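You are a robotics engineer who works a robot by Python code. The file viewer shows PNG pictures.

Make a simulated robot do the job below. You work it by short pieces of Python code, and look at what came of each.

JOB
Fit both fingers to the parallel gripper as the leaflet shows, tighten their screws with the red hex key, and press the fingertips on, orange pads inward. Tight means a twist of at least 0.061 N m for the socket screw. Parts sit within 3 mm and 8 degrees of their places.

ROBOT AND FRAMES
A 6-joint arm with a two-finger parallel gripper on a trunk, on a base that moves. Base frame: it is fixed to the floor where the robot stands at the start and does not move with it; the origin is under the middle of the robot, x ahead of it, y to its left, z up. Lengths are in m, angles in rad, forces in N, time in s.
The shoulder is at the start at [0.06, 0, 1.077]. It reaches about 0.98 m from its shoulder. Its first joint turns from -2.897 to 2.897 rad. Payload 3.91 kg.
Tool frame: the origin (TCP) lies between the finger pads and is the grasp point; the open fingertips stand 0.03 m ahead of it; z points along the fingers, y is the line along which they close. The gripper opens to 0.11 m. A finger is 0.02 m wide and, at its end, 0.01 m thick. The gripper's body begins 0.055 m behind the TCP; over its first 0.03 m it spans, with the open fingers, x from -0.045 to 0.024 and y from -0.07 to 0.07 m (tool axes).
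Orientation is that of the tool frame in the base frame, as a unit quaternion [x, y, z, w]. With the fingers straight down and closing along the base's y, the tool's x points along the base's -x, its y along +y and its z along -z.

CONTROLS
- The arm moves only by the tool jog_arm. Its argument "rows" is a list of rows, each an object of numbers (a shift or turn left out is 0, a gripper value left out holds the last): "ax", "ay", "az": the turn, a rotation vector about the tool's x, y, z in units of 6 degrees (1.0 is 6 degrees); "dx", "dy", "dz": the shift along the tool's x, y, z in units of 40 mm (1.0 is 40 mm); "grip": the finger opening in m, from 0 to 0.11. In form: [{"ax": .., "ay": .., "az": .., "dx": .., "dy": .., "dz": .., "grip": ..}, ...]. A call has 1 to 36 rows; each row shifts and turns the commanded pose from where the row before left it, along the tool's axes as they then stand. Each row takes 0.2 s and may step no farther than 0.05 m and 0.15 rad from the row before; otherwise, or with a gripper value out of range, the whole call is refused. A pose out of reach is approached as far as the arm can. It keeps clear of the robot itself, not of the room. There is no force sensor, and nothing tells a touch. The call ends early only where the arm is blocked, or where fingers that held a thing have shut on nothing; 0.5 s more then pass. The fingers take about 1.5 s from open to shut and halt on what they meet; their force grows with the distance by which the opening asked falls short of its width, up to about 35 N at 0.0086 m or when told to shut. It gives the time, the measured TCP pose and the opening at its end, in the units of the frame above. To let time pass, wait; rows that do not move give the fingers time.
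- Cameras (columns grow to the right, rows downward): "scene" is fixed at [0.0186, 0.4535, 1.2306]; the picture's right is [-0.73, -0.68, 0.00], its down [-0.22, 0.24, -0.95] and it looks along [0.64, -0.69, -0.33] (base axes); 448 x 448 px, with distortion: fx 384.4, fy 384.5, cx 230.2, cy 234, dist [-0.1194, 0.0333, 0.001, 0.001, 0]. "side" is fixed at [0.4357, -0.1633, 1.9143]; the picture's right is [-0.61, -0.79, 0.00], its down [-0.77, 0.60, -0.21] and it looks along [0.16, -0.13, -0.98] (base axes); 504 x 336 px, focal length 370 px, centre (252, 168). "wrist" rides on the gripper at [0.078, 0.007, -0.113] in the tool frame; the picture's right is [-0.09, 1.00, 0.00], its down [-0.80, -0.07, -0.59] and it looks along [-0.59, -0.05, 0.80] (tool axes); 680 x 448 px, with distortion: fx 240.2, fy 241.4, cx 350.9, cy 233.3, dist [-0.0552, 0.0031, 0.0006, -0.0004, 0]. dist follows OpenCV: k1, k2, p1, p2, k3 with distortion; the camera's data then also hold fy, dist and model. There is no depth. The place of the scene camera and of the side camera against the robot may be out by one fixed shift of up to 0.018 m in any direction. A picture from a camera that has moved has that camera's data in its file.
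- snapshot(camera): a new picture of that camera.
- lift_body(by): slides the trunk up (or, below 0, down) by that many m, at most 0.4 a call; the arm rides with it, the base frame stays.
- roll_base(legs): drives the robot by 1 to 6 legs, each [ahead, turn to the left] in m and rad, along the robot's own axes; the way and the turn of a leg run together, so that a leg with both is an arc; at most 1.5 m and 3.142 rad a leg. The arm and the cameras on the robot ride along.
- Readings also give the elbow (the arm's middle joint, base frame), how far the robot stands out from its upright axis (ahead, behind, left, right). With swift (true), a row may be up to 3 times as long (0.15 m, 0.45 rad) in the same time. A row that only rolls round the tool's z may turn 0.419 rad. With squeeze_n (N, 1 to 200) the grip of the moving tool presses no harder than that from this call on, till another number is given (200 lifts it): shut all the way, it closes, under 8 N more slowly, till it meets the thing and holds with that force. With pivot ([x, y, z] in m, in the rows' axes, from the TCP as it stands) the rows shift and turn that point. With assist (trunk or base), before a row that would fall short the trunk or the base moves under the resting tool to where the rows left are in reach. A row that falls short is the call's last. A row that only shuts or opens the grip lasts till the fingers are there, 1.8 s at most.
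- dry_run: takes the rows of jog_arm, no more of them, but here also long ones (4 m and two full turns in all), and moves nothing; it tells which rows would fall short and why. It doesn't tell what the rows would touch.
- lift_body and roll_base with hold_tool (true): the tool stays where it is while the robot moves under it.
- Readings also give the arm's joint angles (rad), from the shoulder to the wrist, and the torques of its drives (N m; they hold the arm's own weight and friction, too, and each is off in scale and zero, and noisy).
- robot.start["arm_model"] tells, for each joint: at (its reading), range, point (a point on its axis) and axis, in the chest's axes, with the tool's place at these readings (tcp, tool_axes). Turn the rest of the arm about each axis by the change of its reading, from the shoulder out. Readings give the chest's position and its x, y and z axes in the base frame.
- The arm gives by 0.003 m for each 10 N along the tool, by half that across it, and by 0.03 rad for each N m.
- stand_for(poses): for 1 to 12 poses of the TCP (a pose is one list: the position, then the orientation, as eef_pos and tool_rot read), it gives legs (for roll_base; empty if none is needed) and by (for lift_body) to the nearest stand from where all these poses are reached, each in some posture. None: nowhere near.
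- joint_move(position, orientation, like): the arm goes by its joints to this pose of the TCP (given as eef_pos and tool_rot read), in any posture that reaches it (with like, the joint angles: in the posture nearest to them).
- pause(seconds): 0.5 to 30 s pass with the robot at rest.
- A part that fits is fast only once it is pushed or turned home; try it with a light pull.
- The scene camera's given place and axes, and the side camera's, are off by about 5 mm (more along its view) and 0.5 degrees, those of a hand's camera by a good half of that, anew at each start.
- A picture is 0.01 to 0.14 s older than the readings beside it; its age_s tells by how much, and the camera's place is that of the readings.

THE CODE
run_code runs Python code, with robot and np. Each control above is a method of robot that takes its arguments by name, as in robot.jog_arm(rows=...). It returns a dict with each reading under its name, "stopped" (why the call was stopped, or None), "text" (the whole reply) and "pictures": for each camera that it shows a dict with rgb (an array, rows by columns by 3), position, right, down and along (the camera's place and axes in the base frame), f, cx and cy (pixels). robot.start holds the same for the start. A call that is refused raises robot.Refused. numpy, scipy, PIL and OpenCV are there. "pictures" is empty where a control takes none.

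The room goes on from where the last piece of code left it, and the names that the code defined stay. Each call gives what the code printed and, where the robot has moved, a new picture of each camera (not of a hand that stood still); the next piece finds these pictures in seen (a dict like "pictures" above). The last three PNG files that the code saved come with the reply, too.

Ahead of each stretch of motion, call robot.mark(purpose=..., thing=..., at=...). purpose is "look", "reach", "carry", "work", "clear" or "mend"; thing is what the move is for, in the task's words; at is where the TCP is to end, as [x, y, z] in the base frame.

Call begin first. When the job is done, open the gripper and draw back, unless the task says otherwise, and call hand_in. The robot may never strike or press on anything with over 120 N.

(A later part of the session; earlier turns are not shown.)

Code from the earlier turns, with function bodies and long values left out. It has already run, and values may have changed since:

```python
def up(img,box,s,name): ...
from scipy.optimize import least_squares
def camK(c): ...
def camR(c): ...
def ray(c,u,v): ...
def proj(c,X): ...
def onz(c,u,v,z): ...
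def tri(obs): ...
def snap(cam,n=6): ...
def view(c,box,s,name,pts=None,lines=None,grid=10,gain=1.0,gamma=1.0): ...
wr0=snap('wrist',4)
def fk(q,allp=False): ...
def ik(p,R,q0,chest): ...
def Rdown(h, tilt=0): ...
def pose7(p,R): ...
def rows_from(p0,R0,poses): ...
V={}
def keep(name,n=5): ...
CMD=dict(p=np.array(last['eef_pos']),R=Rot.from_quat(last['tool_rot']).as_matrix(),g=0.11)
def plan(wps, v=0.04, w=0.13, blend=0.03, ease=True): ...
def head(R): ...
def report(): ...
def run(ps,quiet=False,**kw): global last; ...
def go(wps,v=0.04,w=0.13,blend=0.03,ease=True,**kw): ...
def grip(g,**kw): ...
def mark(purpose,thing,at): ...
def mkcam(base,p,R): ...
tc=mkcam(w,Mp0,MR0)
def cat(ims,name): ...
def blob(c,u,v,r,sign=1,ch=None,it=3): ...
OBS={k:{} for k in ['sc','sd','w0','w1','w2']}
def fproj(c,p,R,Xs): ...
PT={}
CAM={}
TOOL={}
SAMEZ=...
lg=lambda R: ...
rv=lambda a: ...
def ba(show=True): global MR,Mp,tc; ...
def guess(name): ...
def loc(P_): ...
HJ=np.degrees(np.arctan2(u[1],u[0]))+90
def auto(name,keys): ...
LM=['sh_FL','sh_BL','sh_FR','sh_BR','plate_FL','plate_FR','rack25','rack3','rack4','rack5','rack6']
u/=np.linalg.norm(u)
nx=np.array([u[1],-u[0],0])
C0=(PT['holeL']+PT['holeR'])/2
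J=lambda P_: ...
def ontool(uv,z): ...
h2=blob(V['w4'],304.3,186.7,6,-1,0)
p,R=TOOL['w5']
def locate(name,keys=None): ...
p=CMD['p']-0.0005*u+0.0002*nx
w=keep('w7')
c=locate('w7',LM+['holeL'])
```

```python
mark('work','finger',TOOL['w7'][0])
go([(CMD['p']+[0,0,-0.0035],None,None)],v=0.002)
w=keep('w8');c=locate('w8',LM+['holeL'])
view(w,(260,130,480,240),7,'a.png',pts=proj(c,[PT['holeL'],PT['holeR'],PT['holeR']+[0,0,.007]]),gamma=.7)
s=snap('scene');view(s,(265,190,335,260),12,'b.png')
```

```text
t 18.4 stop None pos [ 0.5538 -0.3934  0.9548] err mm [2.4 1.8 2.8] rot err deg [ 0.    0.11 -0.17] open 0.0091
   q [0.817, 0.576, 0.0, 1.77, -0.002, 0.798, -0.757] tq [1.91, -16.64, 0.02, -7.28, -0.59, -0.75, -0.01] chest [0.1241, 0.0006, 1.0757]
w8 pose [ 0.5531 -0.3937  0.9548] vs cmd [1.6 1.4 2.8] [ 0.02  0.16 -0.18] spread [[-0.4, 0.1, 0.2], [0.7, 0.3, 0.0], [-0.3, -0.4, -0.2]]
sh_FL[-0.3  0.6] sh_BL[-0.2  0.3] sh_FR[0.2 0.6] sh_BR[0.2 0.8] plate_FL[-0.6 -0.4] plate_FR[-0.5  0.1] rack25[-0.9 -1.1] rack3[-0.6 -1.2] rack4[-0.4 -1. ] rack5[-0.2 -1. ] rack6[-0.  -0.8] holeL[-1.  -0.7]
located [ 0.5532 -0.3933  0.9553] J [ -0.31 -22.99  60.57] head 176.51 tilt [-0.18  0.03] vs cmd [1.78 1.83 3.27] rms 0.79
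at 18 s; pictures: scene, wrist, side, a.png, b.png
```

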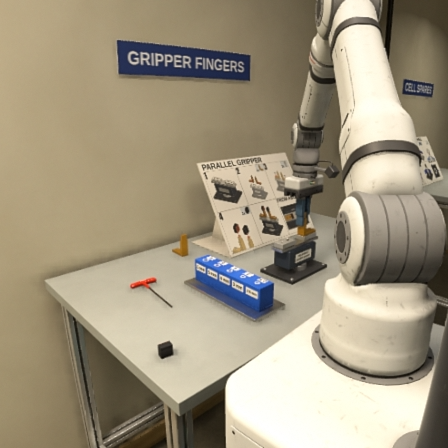

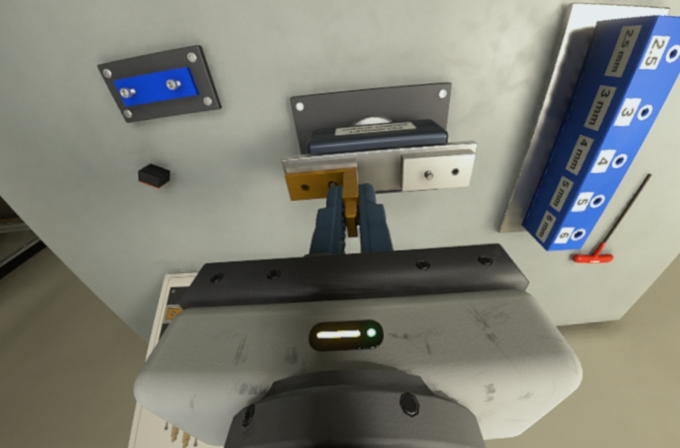

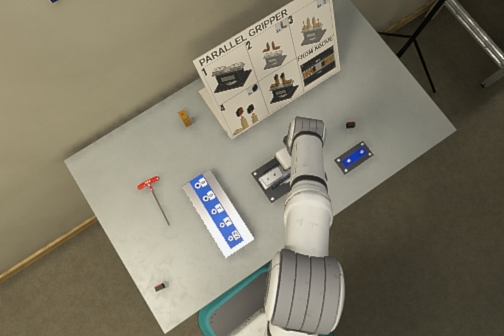

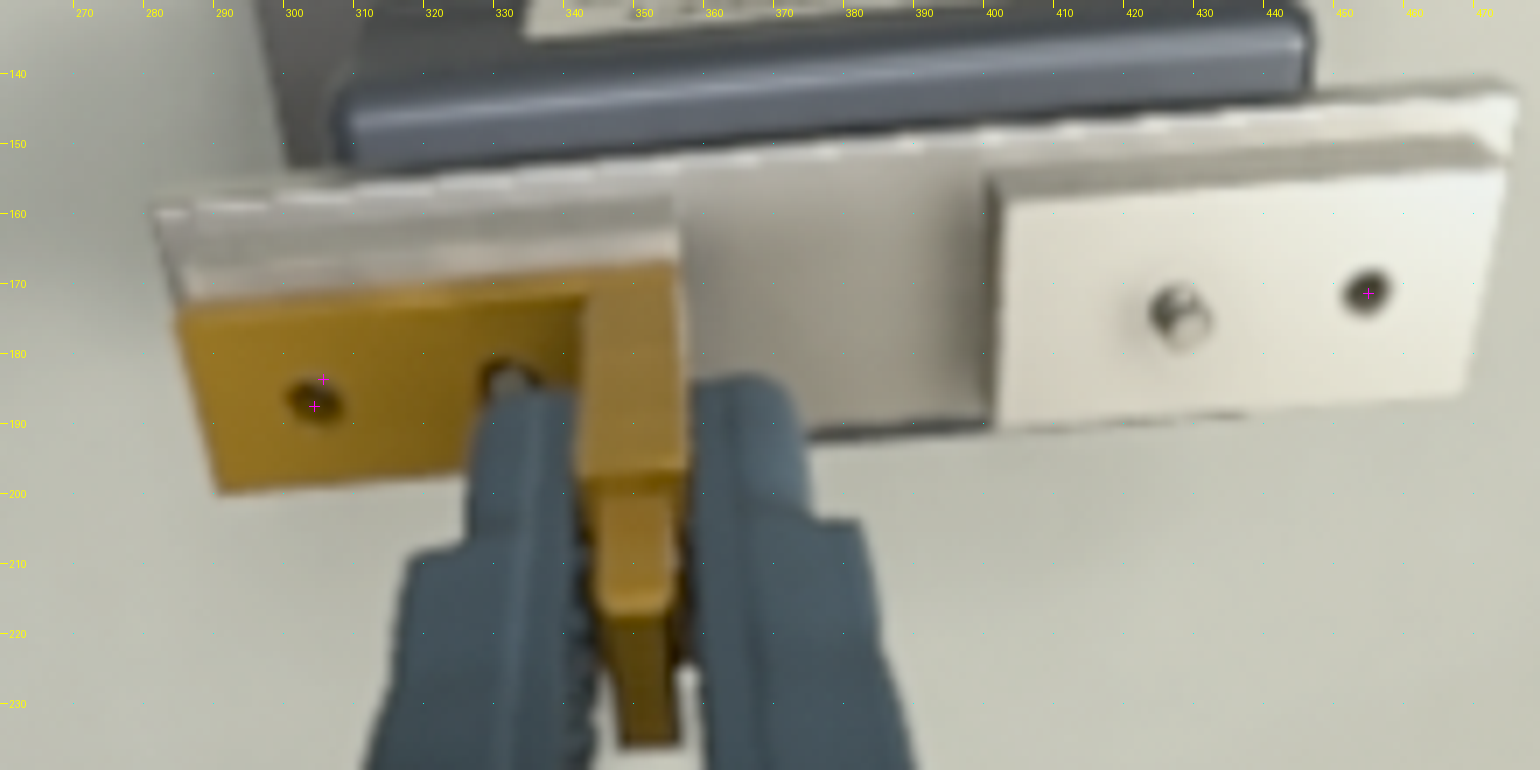

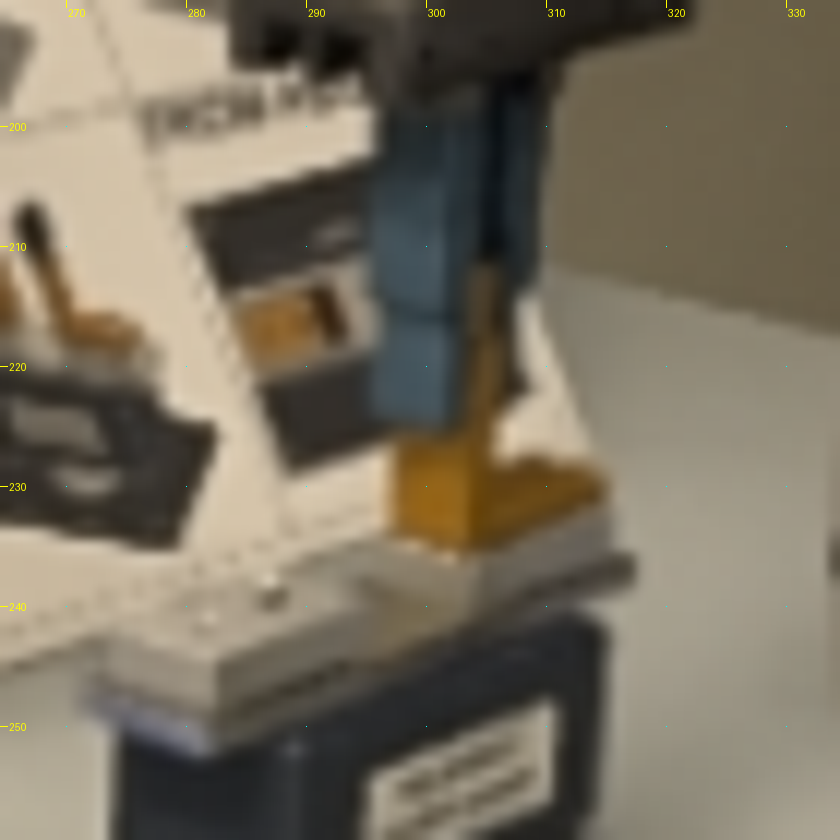

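```python
zpress=CMD['p'].copy()
go([(CMD['p']+[0,0,0.0055],None,None)],v=0.002)
w=keep('w9');c=locate('w9',LM+['holeL'])
view(w,(260,130,480,240),7,'a.png',pts=proj(c,[PT['holeL'],PT['holeR']+[0,0,.007]]),gamma=.7)
```

```text
t 19.8 stop None pos [ 0.5522 -0.3934  0.958 ] err mm [0.8 1.8 0.5] rot err deg [ 0.    0.11 -0.06] open 0.0091
   q [0.817, 0.571, 0.0, 1.77, 0.002, 0.803, -0.764] tq [-0.14, -21.25, 0.6, -8.2, -0.18, -0.24, 0.04] chest [0.1232, -0.0001, 1.0766]
w9 pose [ 0.553  -0.3938  0.9576] vs cmd [1.5 1.4 0.1] [ 0.08  0.11 -0.  ] spread [[0.8, -0.8, 0.0], [-0.8, 0.4, 0.4], [-0.1, 0.4, -0.4]]
sh_FL[-1.1 -0.5] sh_BL[-1.  -0.4] sh_FR[-1.2 -0.5] sh_BR[-1.3 -0.2] plate_FL[-0.3 -0.1] plate_FR[-0.8 -0.3] rack25[-0.5 -0. ] rack3[-0.5 -0.1] rack4[-0.4 -0.1] rack5[-0.5 -0.1] rack6[-0.4  0.1] holeL[-0.8 -0.3]
located [ 0.5533 -0.3933  0.9573] J [ -0.22 -22.92  62.65] head 176.9 tilt [-0.11  0.13] vs cmd [ 1.87  1.88 -0.16] rms 0.61
at 20 s; pictures: scene, wrist, side, a.png
```

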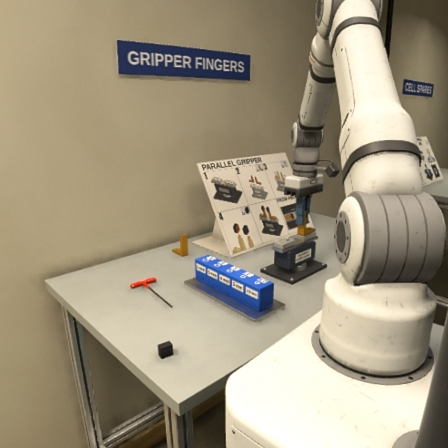

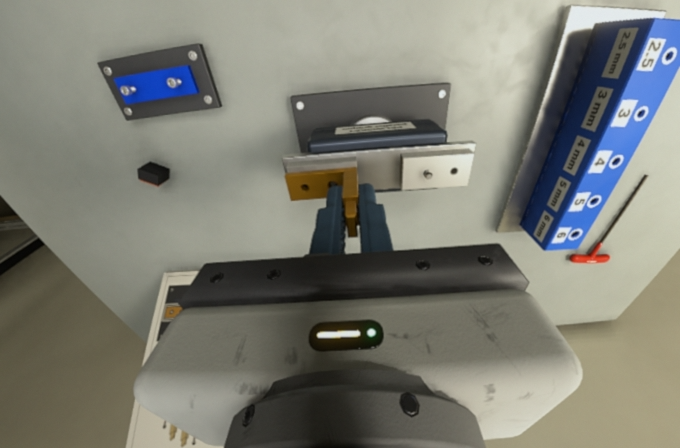

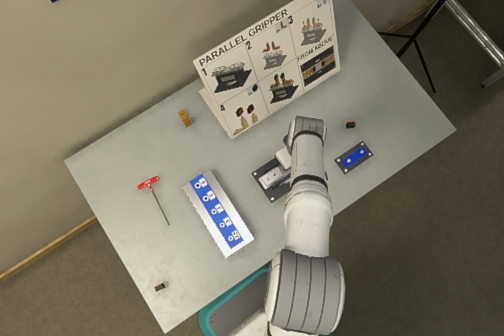

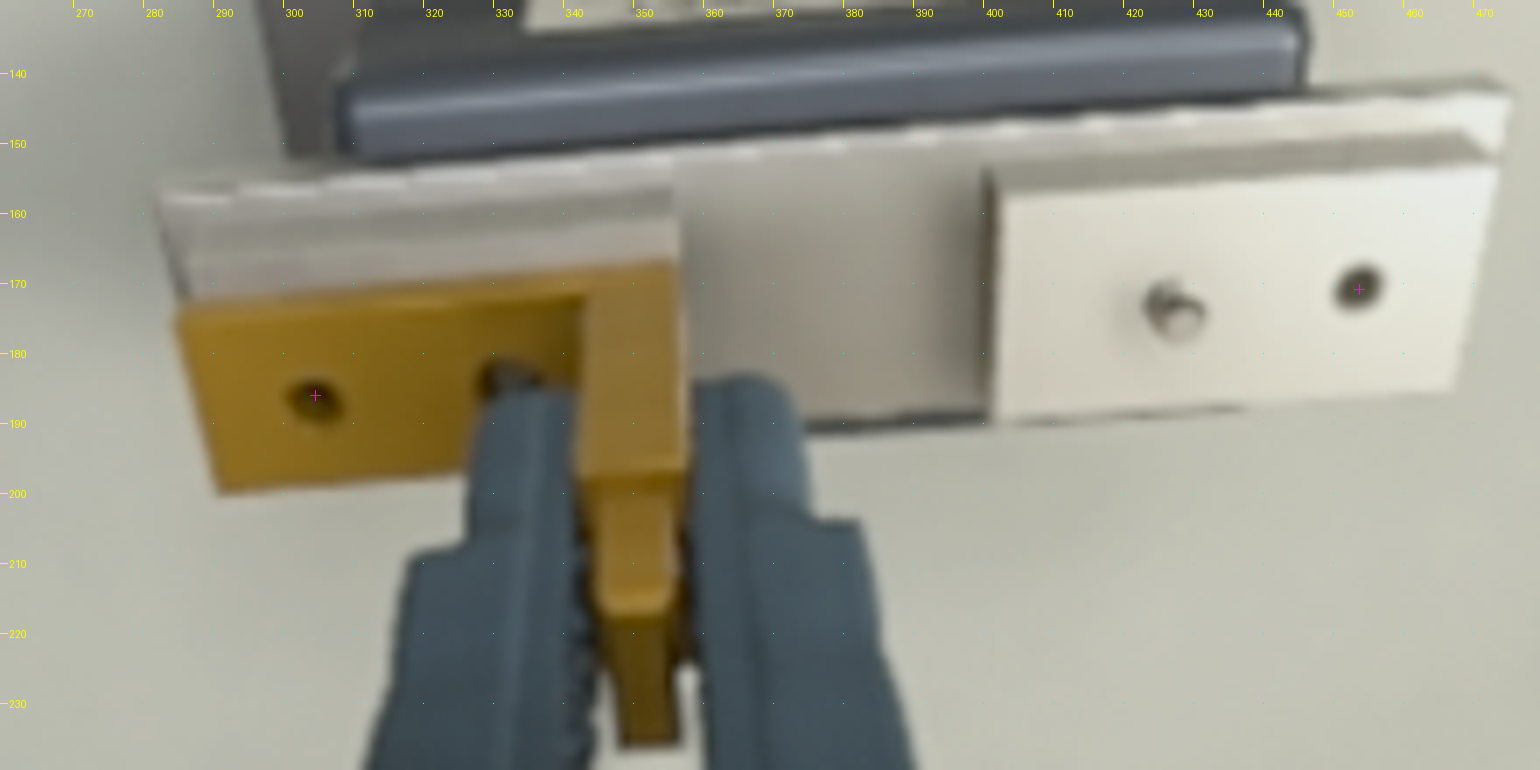

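```python
b_top=onz(CAM['sd'],185.3,120,0.8665);b_h2=onz(CAM['sd'],181.8,113.6,0.8065)
cs=[onz(CAM['sd'],*uv,z) for uv,z in [((177.3,112),.8065),((183,109),.8065),((191.6,123.6),.7995),((186,126.7),.7995)]]
dB=(cs[0]+cs[1]-cs[2]-cs[3])/2;hB=np.degrees(np.arctan2(dB[1],dB[0]));print(b_top,b_h2,dB,hB)
go([(zpress+[0,0,-0.0015],None,None)],v=0.003)
mark('clear','finger',CMD['p']+[0,0,0.06])
run([(zpress+[0,0,0.003],CMD['R'],None),(zpress+[0,0,0.003],CMD['R'],0.024)])
go([(CMD['p']+[0,0,0.05],None,None)],v=0.02)
w=keep('w10');c=locate('w10',LM+['holeL'])
view(w,(260,120,480,230),7,'a.png',pts=proj(c,[PT['holeL'],PT['holeR']+[0,0,.007],PT['holeR']+.022*u+[0,0,.007]]),gamma=.7)
mark('reach','finger',(b_top[0],b_top[1],0.859))
go([((0.60,-0.335,1.02),Rdown(HJ-15),0.03),((b_top[0]-0.03,b_top[1]+0.005,0.975),Rdown(hB+94),0.04),((b_top[0]-.0015,b_top[1]-.001,0.925),Rdown(hB+90),None)],v=0.035)
w=keep('w11');c=guess('w11')
view(w,(290,120,430,240),9,'b.png',pts=proj(c,[b_top,b_h2]))
```

```text
[ 0.8475 -0.2298  0.8665] [ 0.8948 -0.2372  0.8065] [ 0.0531 -0.0059  0.007 ] -6.356898193748112
t 20.8 stop None pos [ 0.5533 -0.3922  0.9548] err mm [1.9 3.  4.3] rot err deg [-0.   -0.11  0.17] open 0.0091
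   q [0.819, 0.574, 0.0, 1.773, 0.002, 0.794, -0.764] tq [1.63, -13.79, 0.15, -4.94, -0.39, -0.38, 0.02] chest [0.1235, 0.0009, 1.0769]
t 21.7 stop None pos [ 0.5532 -0.3931  0.955 ] err mm [ 1.8  2.1 -0. ] rot err deg [0.   0.   0.06] open 0.0239
   q [0.817, 0.576, 0.0, 1.772, 0.0, 0.794, -0.764] tq [-0.06, -20.61, 0.01, -7.28, 0.09, -0.09, 0.05] chest [0.124, 0.0, 1.0777]
t 23.2 stop None pos [ 0.5539 -0.3933  1.0044] err mm [ 2.5  1.9 -0.6] rot err deg [0.   0.   0.06] open 0.0239
   q [0.817, 0.501, 0.0, 1.737, 0.0, 0.902, -0.764] tq [0.14, -19.09, 0.31, -8.36, 0.04, 0.1, 0.0] chest [0.124, 0.0, 1.0777]
w10 pose [ 0.5533 -0.3931  1.0049] vs cmd [ 1.9  2.  -0.1] [-0.02  0.01  0.09] spread [[-0.1, 0.9, 0.4], [0.6, -0.2, -0.5], [-0.5, -0.7, 0.1]]
sh_FL[ 0.5 -0.1] sh_BL[ 0.4 -0.2] sh_FR[ 0.6 -0.1] sh_BR[ 0.5 -0.2] plate_FL[ 0.4 -0.2] plate_FR[ 0.3 -0.1] rack25[-0.1  0. ] rack3[-0.  -0.1] rack4[-0.  -0.3] rack5[ 0.1 -0.3] rack6[ 0.  -0.1] holeL[ 0.1 -0.2]
located [ 0.5534 -0.3934  1.0054] J [ -0.15 -23.03 110.69] head 176.95 tilt [-0.01 -0.04] vs cmd [1.94 1.77 0.38] rms 0.37
t 26.9 stop None pos [ 0.8485 -0.2277  0.923 ] err mm [ 2.5  3.1 -2. ] rot err deg [ 0.01  0.16 -0.13] open 0.0395
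   q [0.332, 0.995, 0.0, 1.047, 0.0, 1.103, 1.354] tq [0.46, -27.47, 0.29, -8.86, 0.12, -0.07, 0.03] chest [0.124, 0.0, 1.0777]
w11 pose [ 0.8483 -0.2287  0.9237] vs cmd [ 2.3  2.1 -1.3] [ 0.09  0.15 -0.13] spread [[0.7, -0.5, 0.9], [0.2, 1.0, -0.7], [-0.9, -0.5, -0.2]]
at 27 s; pictures: scene, wrist, side, a.png, b.png
```

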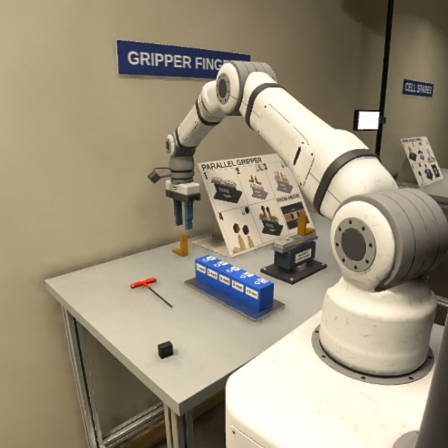

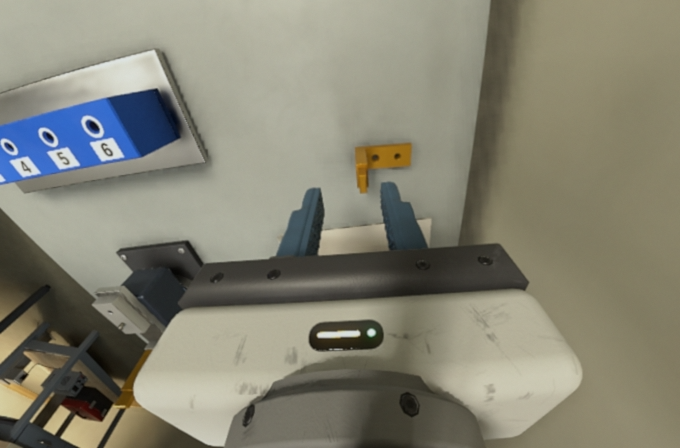

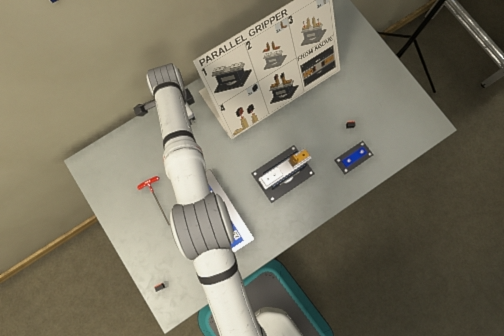

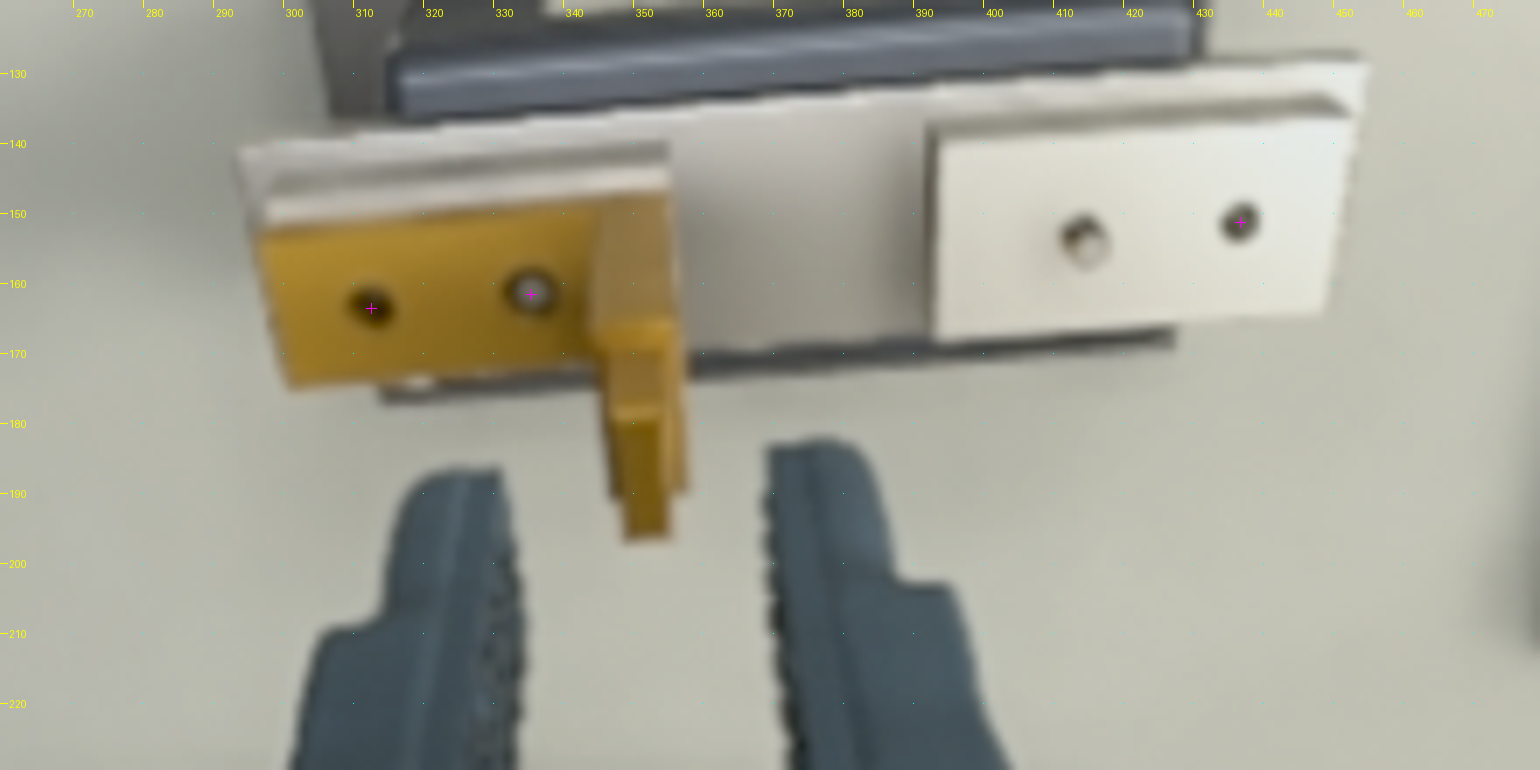

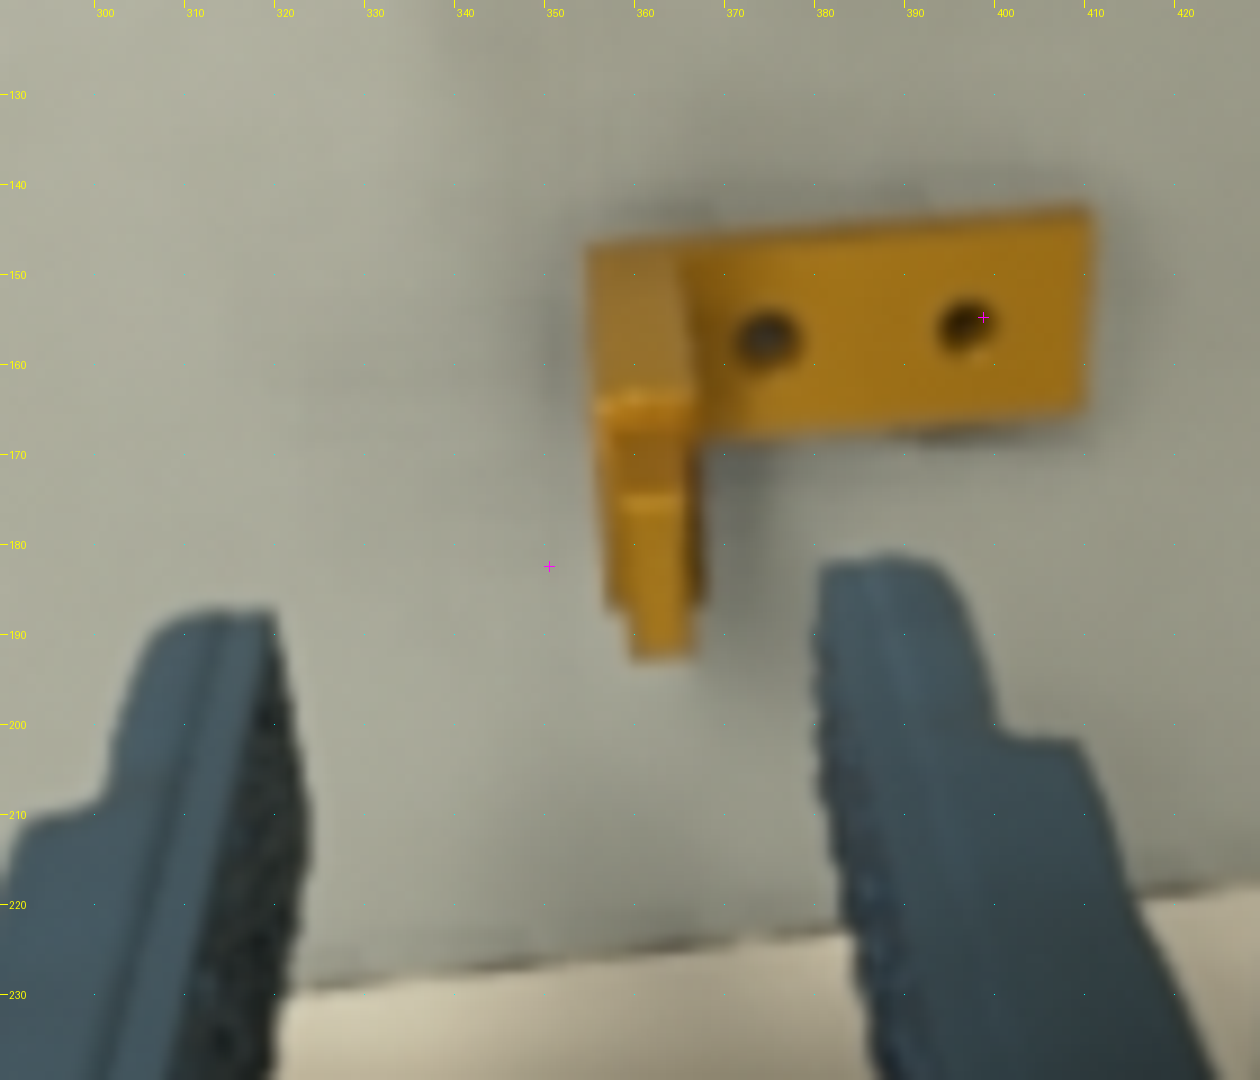

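```python
auto('w11',['rack4','rack5','rack6','plate_BL','plate_FL'])
OBS['w11'].update(fB_h1=blob(w,375,157.5,5.5,-1,0),fB_h2=blob(w,397,155.8,5.5,-1,0))
PT['fB_h1']=onz(c,*OBS['w11']['fB_h1'],0.8065);SAMEZ[5].append('fB_h1')
for k in('w6','w7','w9'): OBS[k]={}
ba(['fB_h1','fB_h2','holeL','holeR','rack3'])
u=PT['holeL']-PT['holeR'];print(np.linalg.norm(u));u[2]=0;u/=np.linalg.norm(u);nx=np.array([u[1],-u[0],0]);C0=(PT['holeL']+PT['holeR'])/2
c=CAM['w11'];z=PT['fB_h1'][2]
d=PT['fB_h2']-PT['fB_h1'];print(np.linalg.norm(d),np.degrees(np.arctan2(d[1],d[0])))
e=onz(c,410.5,142,z-.007)-onz(c,354.5,146.4,z-.007);hB=np.degrees(np.arctan2(e[1],e[0]));print(hB,np.linalg.norm(e))
d=e/np.linalg.norm(e)
gB=(PT['fB_h1']+PT['fB_h2'])/2-0.026*d;gB[2]=0.8595;print(gB,onz(c,362.6,184.2,z+.059))
OFF=TOOL['w11'][0]-CMD['p'];print(OFF)
assert abs(hB+6.4)<3 and np.linalg.norm(gB[:2]-[0.857,-0.232])<.004
go([(gB-OFF+[0,0,.04],Rdown(hB+90),0.03),(gB-OFF,None,0.026)],v=0.02,blend=0.012)
grip(0.0)
w=keep('w12');c=locate('w12',['rack6'])
view(w,(290,140,430,260),9,'a.png',pts=proj(c,[PT['fB_h1'],PT['fB_h2']]))
```

```text
rack4[0.7 1.5] rack5[0.5 1.6] rack6[0.  1.1] plate_BL[0.  0.9] plate_FL[-2.   1.7]
cost 119.2 dof 290 mount mm [-0.6  2.4 -6.3] +- [0.3 0.3 0.5] deg [-0.09  0.16  0.04] +- [0.08 0.05 0.06] Mp [ 0.0799  0.0064 -0.1192]
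   w5 [('keytip', array([ 0.5, -0.8]))]
fB_h1 [ 0.8707 -0.2343  0.807 ] [0.5 0.7 1.5]
fB_h2 [ 0.8931 -0.237   0.807 ] [0.5 0.7 1.5]
holeL [ 0.5582 -0.3107  0.8945] [0.4 0.3 0.8]
holeR [ 0.5513 -0.4303  0.8945] [0.5 0.5 0.8]
rack3 [ 0.5377 -0.1341  0.8637] [0.4 0.5 0.5]
0.11978290799590333
0.02257680800050363 -6.849220914148599
-6.751262144370488 0.05575640471232746
[ 0.8561 -0.2326  0.8595] [ 0.8569 -0.2329  0.866 ]
[ 0.0026  0.0024 -0.0015]
t 28.1 stop None pos [ 0.8564 -0.2335  0.8605] err mm [ 3.   1.5 -0.5] rot err deg [-0.07  0.25 -0.22] open 0.027
   q [0.333, 1.103, 0.0, 1.004, -0.002, 1.037, 1.358] tq [-0.25, -28.18, -0.05, -8.66, 0.08, -0.08, 0.02] chest [0.1243, 0.0, 1.0777]
t 28.9 stop None pos [ 0.8566 -0.2335  0.8603] err mm [ 3.2  1.5 -0.7] rot err deg [-0.07  0.25 -0.22] open 0.0091
   q [0.333, 1.105, 0.0, 1.004, -0.002, 1.037, 1.358] tq [-0.05, -28.61, 0.16, -8.42, 0.02, -0.11, 0.04] chest [0.1242, 0.0, 1.0777]
w12 pose [ 0.8561 -0.2334  0.8607] vs cmd [ 2.6  1.6 -0.3] [ 0.01  0.21 -0.14] spread [[0.3, -0.7, 0.9], [0.5, -0.1, -0.4], [-0.8, 0.8, -0.4]]

Traceback (most recent call last):
  File "code22", line 17, in <module>
    w=keep('w12');c=locate('w12',['rack6'])
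                    ~~~~~~^^^^^^^^^^^^^^^^^
  File "code17", line 9, in locate
    s=least_squares(f,np.zeros(6),x_scale=1e-3,loss='soft_l1',f_scale=2);p=p0_+s.x[:3];R=rv(s.x[3:])@R0_
  File "code17", line 8, in f
    return np.r_[((fproj(wr0,p+R@Mp,R@MR,Xs)-uv)/.2).ravel(),x[:3]/.0004,x[3:]/.0009]
                   ~~~~~^^^^^^^^^^^^^^^^^^^^
  File "code11", line 29, in fproj
    Y=(Xs-p)@R;x=Y[:,0]/Y[:,2];y=Y[:,1]/Y[:,2];k1,k2,p1,p2,k3=c.get('dist',np.zeros(5));r2=x*x+y*y;m=1+k1*r2+k2*r2*r2
       ~~^~
ValueError: operands could not be broadcast together with shapes (0,) (3,)
at 29 s; pictures: scene, wrist, side
```

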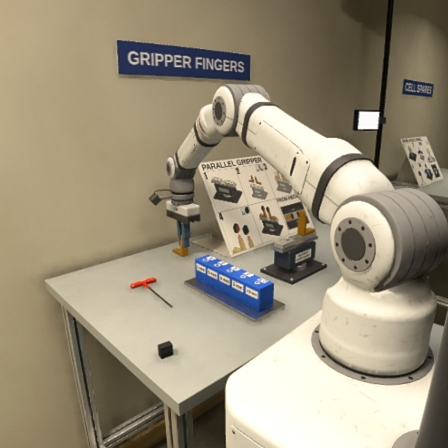

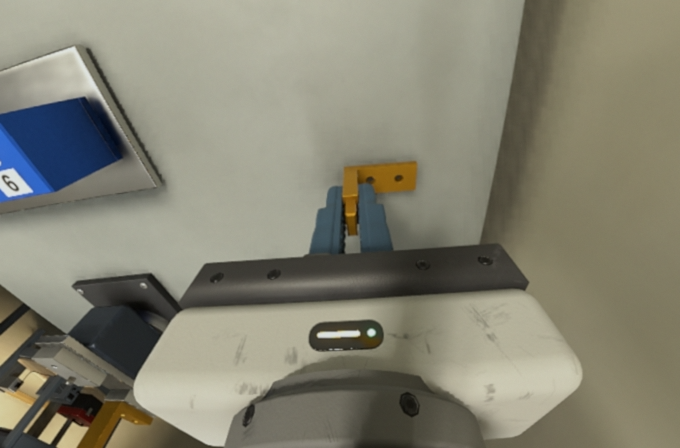

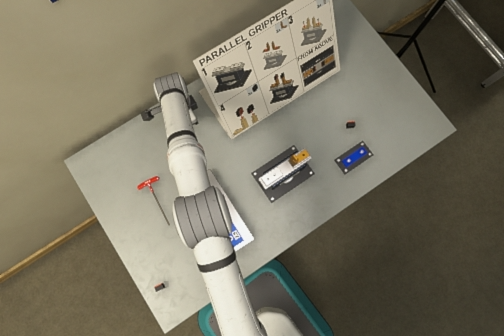

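```python
w=V['w12']
hB2=blob(w,398.5,178,6,-1,0);zf=TOOL['w12'][0][2]-0.8599+0.0538
qB=ontool(hB2,zf);qA=ontool(h2,0.0538);print(hB2,zf,qB,qA)
def Jp(a,b,h): return C0+nx*a*1e-3+u*b*1e-3+np.array([0,0,h*1e-3])
RJ=Rdown(HJ)
tB=PT['holeL']+[0,0,.007]-RJ@qB;print(J(tB))
mark('carry','finger',tB)
OFF=np.array([.0018,.0016,-.0003])
p=CMD['p'].copy()
go([(p+[0,0,0.06],None,None),((0.62,-0.305,1.01),Rdown(HJ-8),None),(tB-OFF+[0,0,0.04],RJ,None),(tB-OFF+[0,0,0.010],None,None)],v=0.035)
w=keep('w13');c=locate('w13',LM)
view(w,(230,140,450,250),7,'a.png',pts=proj(c,[PT['holeL'],PT['holeR']+[0,0,.007]]),gamma=.7)
view(V['w12'],(290,140,430,260),8,'b.png',pts=[hB2])
p,R=TOOL['w13'];print('hole',J(p+R@qB),blob(w,398.5,178,6,-1,0))
```

```text
(398.12, 177.73) 0.0546121778493162 [0.0008 0.0366 0.0546] [ 0.0002 -0.0369  0.0538]
[ 0.76 23.28 61.62]
t 33.1 stop None pos [ 0.5556 -0.347   0.9637] err mm [ 0.6  1.9 -2.7] rot err deg [-0.   -0.11 -0.2 ] open 0.0091
   q [0.75, 0.499, 0.0, 1.873, 0.002, 0.768, -0.691] tq [0.11, -19.28, 0.14, -7.53, 0.01, 0.03, 0.07] chest [0.1241, 0.0001, 1.0777]
w13 pose [ 0.5562 -0.3477  0.9648] vs cmd [ 1.2  1.3 -1.6] [ 0.02 -0.04 -0.15] spread [[-0.0, -1.1, 0.6], [-0.6, 0.7, -1.1], [0.6, 0.4, 0.5]]
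sh_FL[ 0.5 -0.6] sh_BL[ 0.3 -0.4] sh_FR[ 0.5 -0.5] sh_BR[ 0.5 -0.5] plate_FL[ 0.2 -0.3] plate_FR[ 0.5 -0.4] rack25[ 0.6 -0.3] rack3[ 0.4 -0.3] rack4[ 0.5 -0.3] rack5[ 0.3 -0.2] rack6[ 0.3 -0.2]
located [ 0.5565 -0.3479  0.965 ] J [ 0.45 22.63 70.52] head 176.52 tilt [ 0.04 -0.02] vs cmd [ 1.45  0.97 -1.4 ] rms 0.39
hole [-0.19 59.23 15.89] (398.64, 178.23)
at 33 s; pictures: scene, wrist, side, a.png, b.png
```

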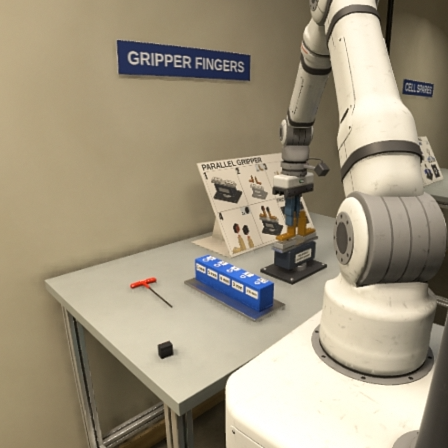

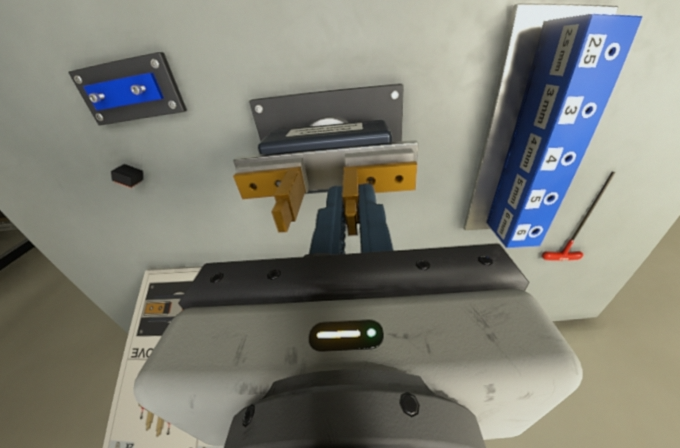

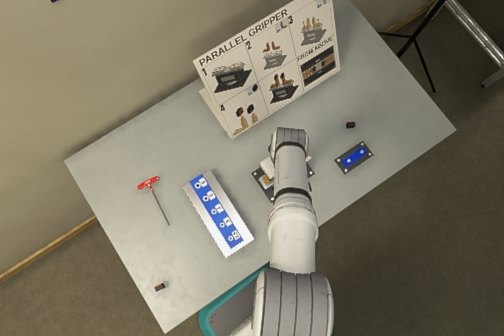

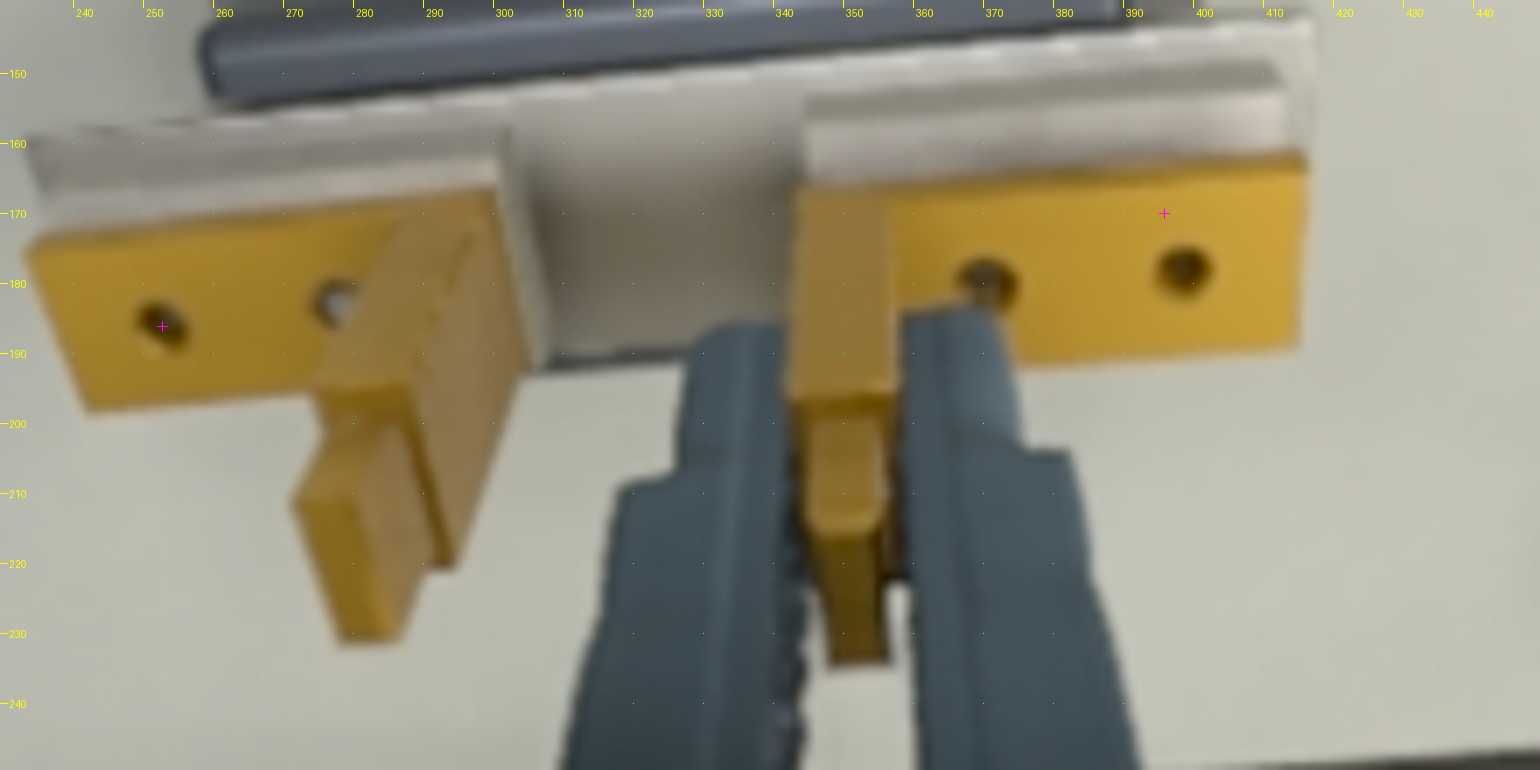

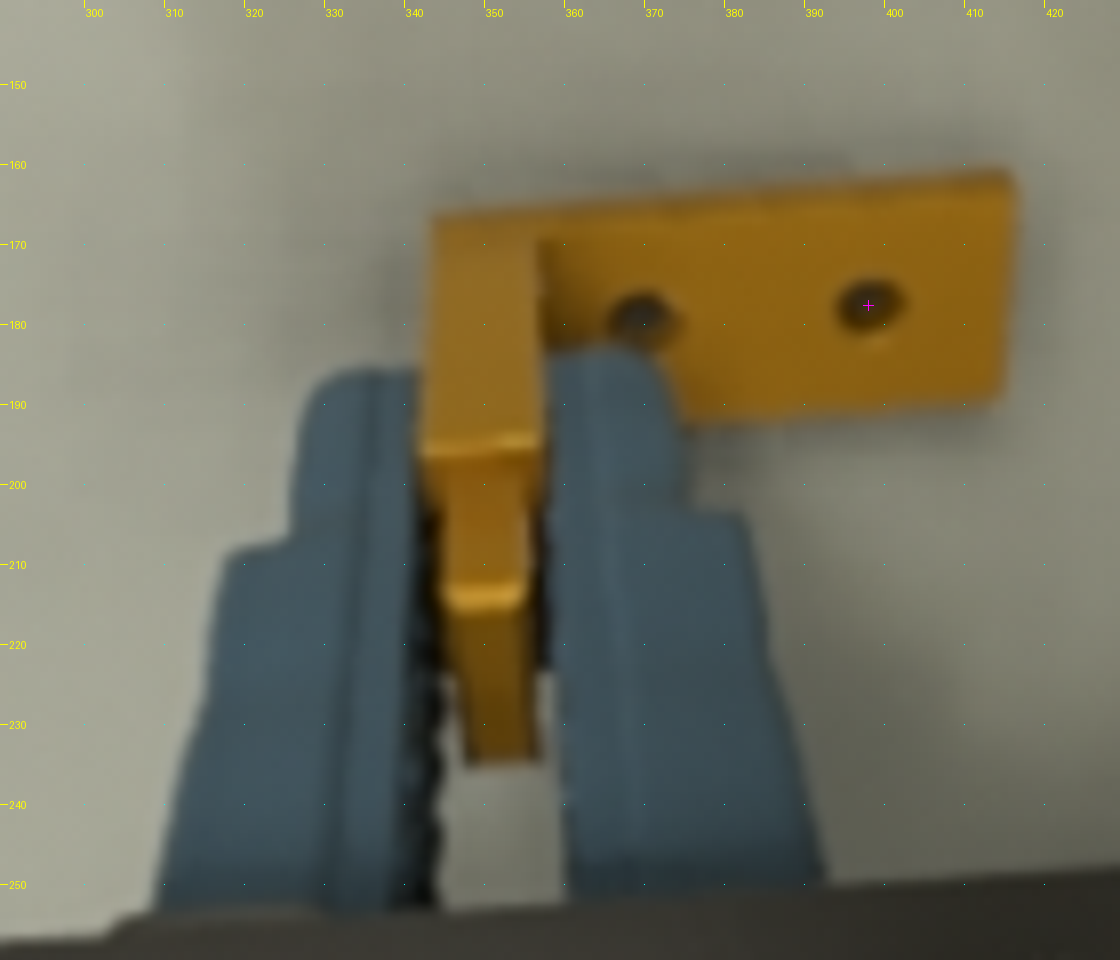

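```python
p=CMD['p']+0.0004*u
go([(p+[0,0,-0.002],Rdown(HJ+0.1),None),(p+[0,0,-0.0125],None,None)],v=0.003)
w=keep('w14');c=locate('w14',LM)
view(w,(230,140,450,250),7,'a.png',pts=proj(c,[PT['holeL']+[0,0,.007],PT['holeR']+[0,0,.007]]),gamma=.7)
```

```text
t 34.5 stop None pos [ 0.5576 -0.3461  0.9557] err mm [2.6 2.4 1.8] rot err deg [-0.   -0.11 -0.19] open 0.0091
   q [0.75, 0.513, 0.0, 1.878, 0.002, 0.749, -0.691] tq [-0.03, -15.6, 0.01, -6.02, 0.16, -0.55, 0.09] chest [0.1235, 0.0003, 1.0779]
w14 pose [ 0.5571 -0.3471  0.9568] vs cmd [2.  1.4 2.9] [-0.   -0.02 -0.14] spread [[-0.3, -0.8, 1.2], [0.5, 1.0, -1.1], [-0.2, -0.2, -0.1]]
sh_FL[0.3 0.8] sh_BL[0.4 0.8] sh_FR[-0.   0.9] sh_BR[-0.1  0.6] plate_FL[-0.2  0.9] plate_FR[0.1 0.8] rack25[-0.5  1. ] rack3[-0.4  0.8] rack4[-0.4  0.7] rack5[-0.2  0.5] rack6[-0.2  0.4]
located [ 0.5565 -0.3471  0.9567] J [ 0.39 23.48 62.27] head 176.61 tilt [0.   0.04] vs cmd [1.42 1.41 2.85] rms 0.6
at 35 s; pictures: scene, wrist, side, a.png
```

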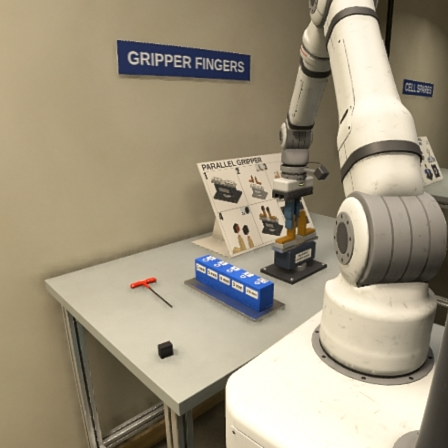

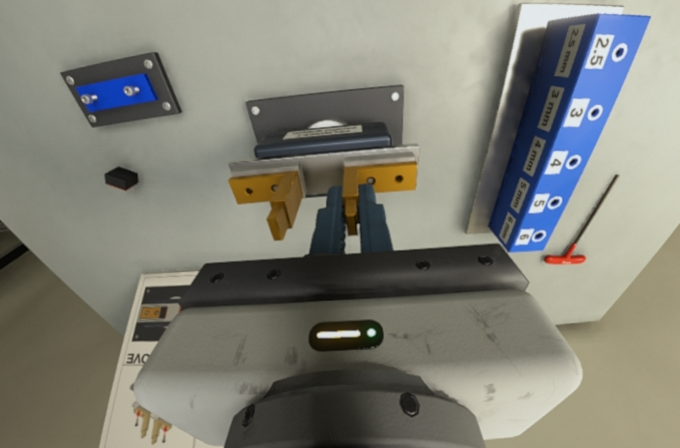

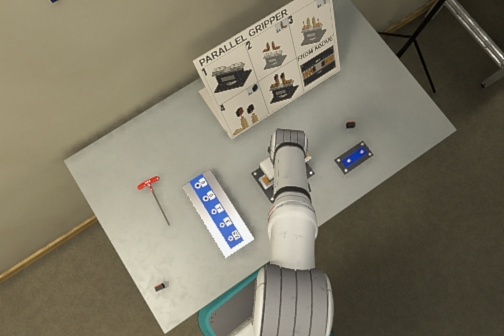

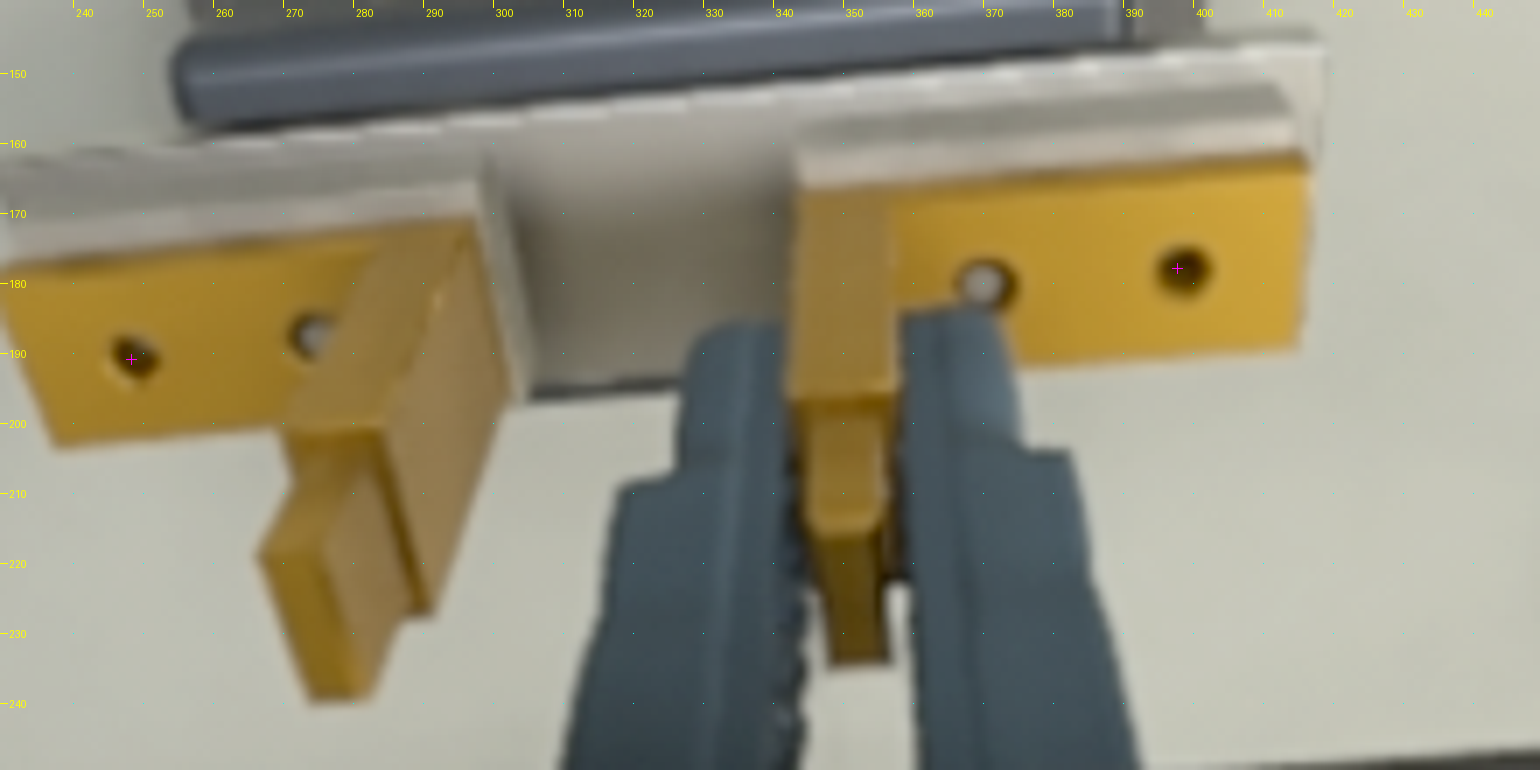

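```python
go([(CMD['p']-0.0007*u+[0,0,0.0028],None,None)],v=0.003)
w=keep('w15');c=locate('w15',LM)
mark('clear','finger',CMD['p']+[0,0,0.06])
grip(0.024)
go([(CMD['p']+[0,0,0.055],None,None)],v=0.02)
w=keep('w16');c=locate('w16',LM)
view(w,(230,120,450,230),7,'a.png',pts=proj(c,[PT['holeL']+[0,0,.007],PT['holeR']+[0,0,.007]]),gamma=.7)
view(V['w8'],(90,40,230,130),10,'b.png',pts=proj(CAM['w8'],[PT['scr1'],PT['scr2']]))
print(PT['scr1'],PT['scr2'])
```

```text
t 34.9 stop None pos [ 0.5577 -0.3463  0.9558] err mm [ 2.7  2.9 -0.9] rot err deg [ 0.11 -0.12 -0.19] open 0.0091
   q [0.75, 0.513, 0.0, 1.876, 0.002, 0.752, -0.691] tq [-0.17, -19.56, 0.39, -8.41, 0.1, -0.57, 0.13] chest [0.1238, 0.0002, 1.0776]
w15 pose [ 0.5573 -0.3473  0.9571] vs cmd [2.3 1.9 0.4] [ 0.08  0.03 -0.14] spread [[-0.2, -0.8, 1.1], [0.4, 1.0, -1.3], [-0.2, -0.2, 0.2]]
sh_FL[0.4 1. ] sh_BL[0.5 1. ] sh_FR[0.1 1.1] sh_BR[0.2 0.8] plate_FL[-0.1  1.1] plate_FR[0.2 1. ] rack25[-0.1  1.2] rack3[-0.1  0.9] rack4[-0.1  1.1] rack5[-0.   0.8] rack6[-0.1  0.8]
located [ 0.5565 -0.3473  0.9568] J [ 0.44 23.31 62.33] head 176.6 tilt [-0.05  0.09] vs cmd [1.5  1.95 0.11] rms 0.6
t 35.9 stop None pos [ 0.5579 -0.3473  0.957 ] err mm [2.9 1.9 0.3] rot err deg [ 0.12  0.11 -0.07] open 0.0237
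   q [0.75, 0.515, 0.0, 1.874, 0.0, 0.754, -0.689] tq [0.45, -18.51, 0.0, -7.47, 0.03, -0.07, 0.05] chest [0.124, 0.0, 1.0777]
t 37.4 stop None pos [ 0.5561 -0.3487  1.0111] err mm [ 1.1  0.5 -0.6] rot err deg [ 0.12  0.11 -0.07] open 0.0237
   q [0.75, 0.433, 0.0, 1.833, 0.0, 0.878, -0.691] tq [0.29, -17.73, 0.36, -7.99, -0.02, 0.06, 0.07] chest [0.1241, 0.0, 1.0777]
w16 pose [ 0.5565 -0.348   1.0107] vs cmd [ 1.5  1.2 -1. ] [ 0.11  0.15 -0.12] spread [[-0.1, 0.3, -0.5], [-0.4, -0.7, 0.4], [0.5, 0.3, 0.1]]
sh_FL[ 0.2 -0.6] sh_BL[ 0.3 -0.5] sh_FR[ 0.6 -0.3] sh_BR[ 0.3 -0.3] plate_FL[-0.  -0.6] plate_FR[ 0.2 -0.5] rack25[ 0.3 -0.7] rack3[ 0.3 -0.7] rack4[ 0.3 -0.7] rack5[ 0.2 -0.6] rack6[ 0.2 -0.6]
located [ 0.5569 -0.3482  1.0111] J [  0.92  22.4  116.65] head 176.6 tilt [-0.13  0.07] vs cmd [ 1.93  1.01 -0.57] rms 0.53
[ 0.464  -0.5501  0.8218] [ 0.4609 -0.5995  0.8218]
at 37 s; pictures: scene, wrist, side, a.png, b.png
```

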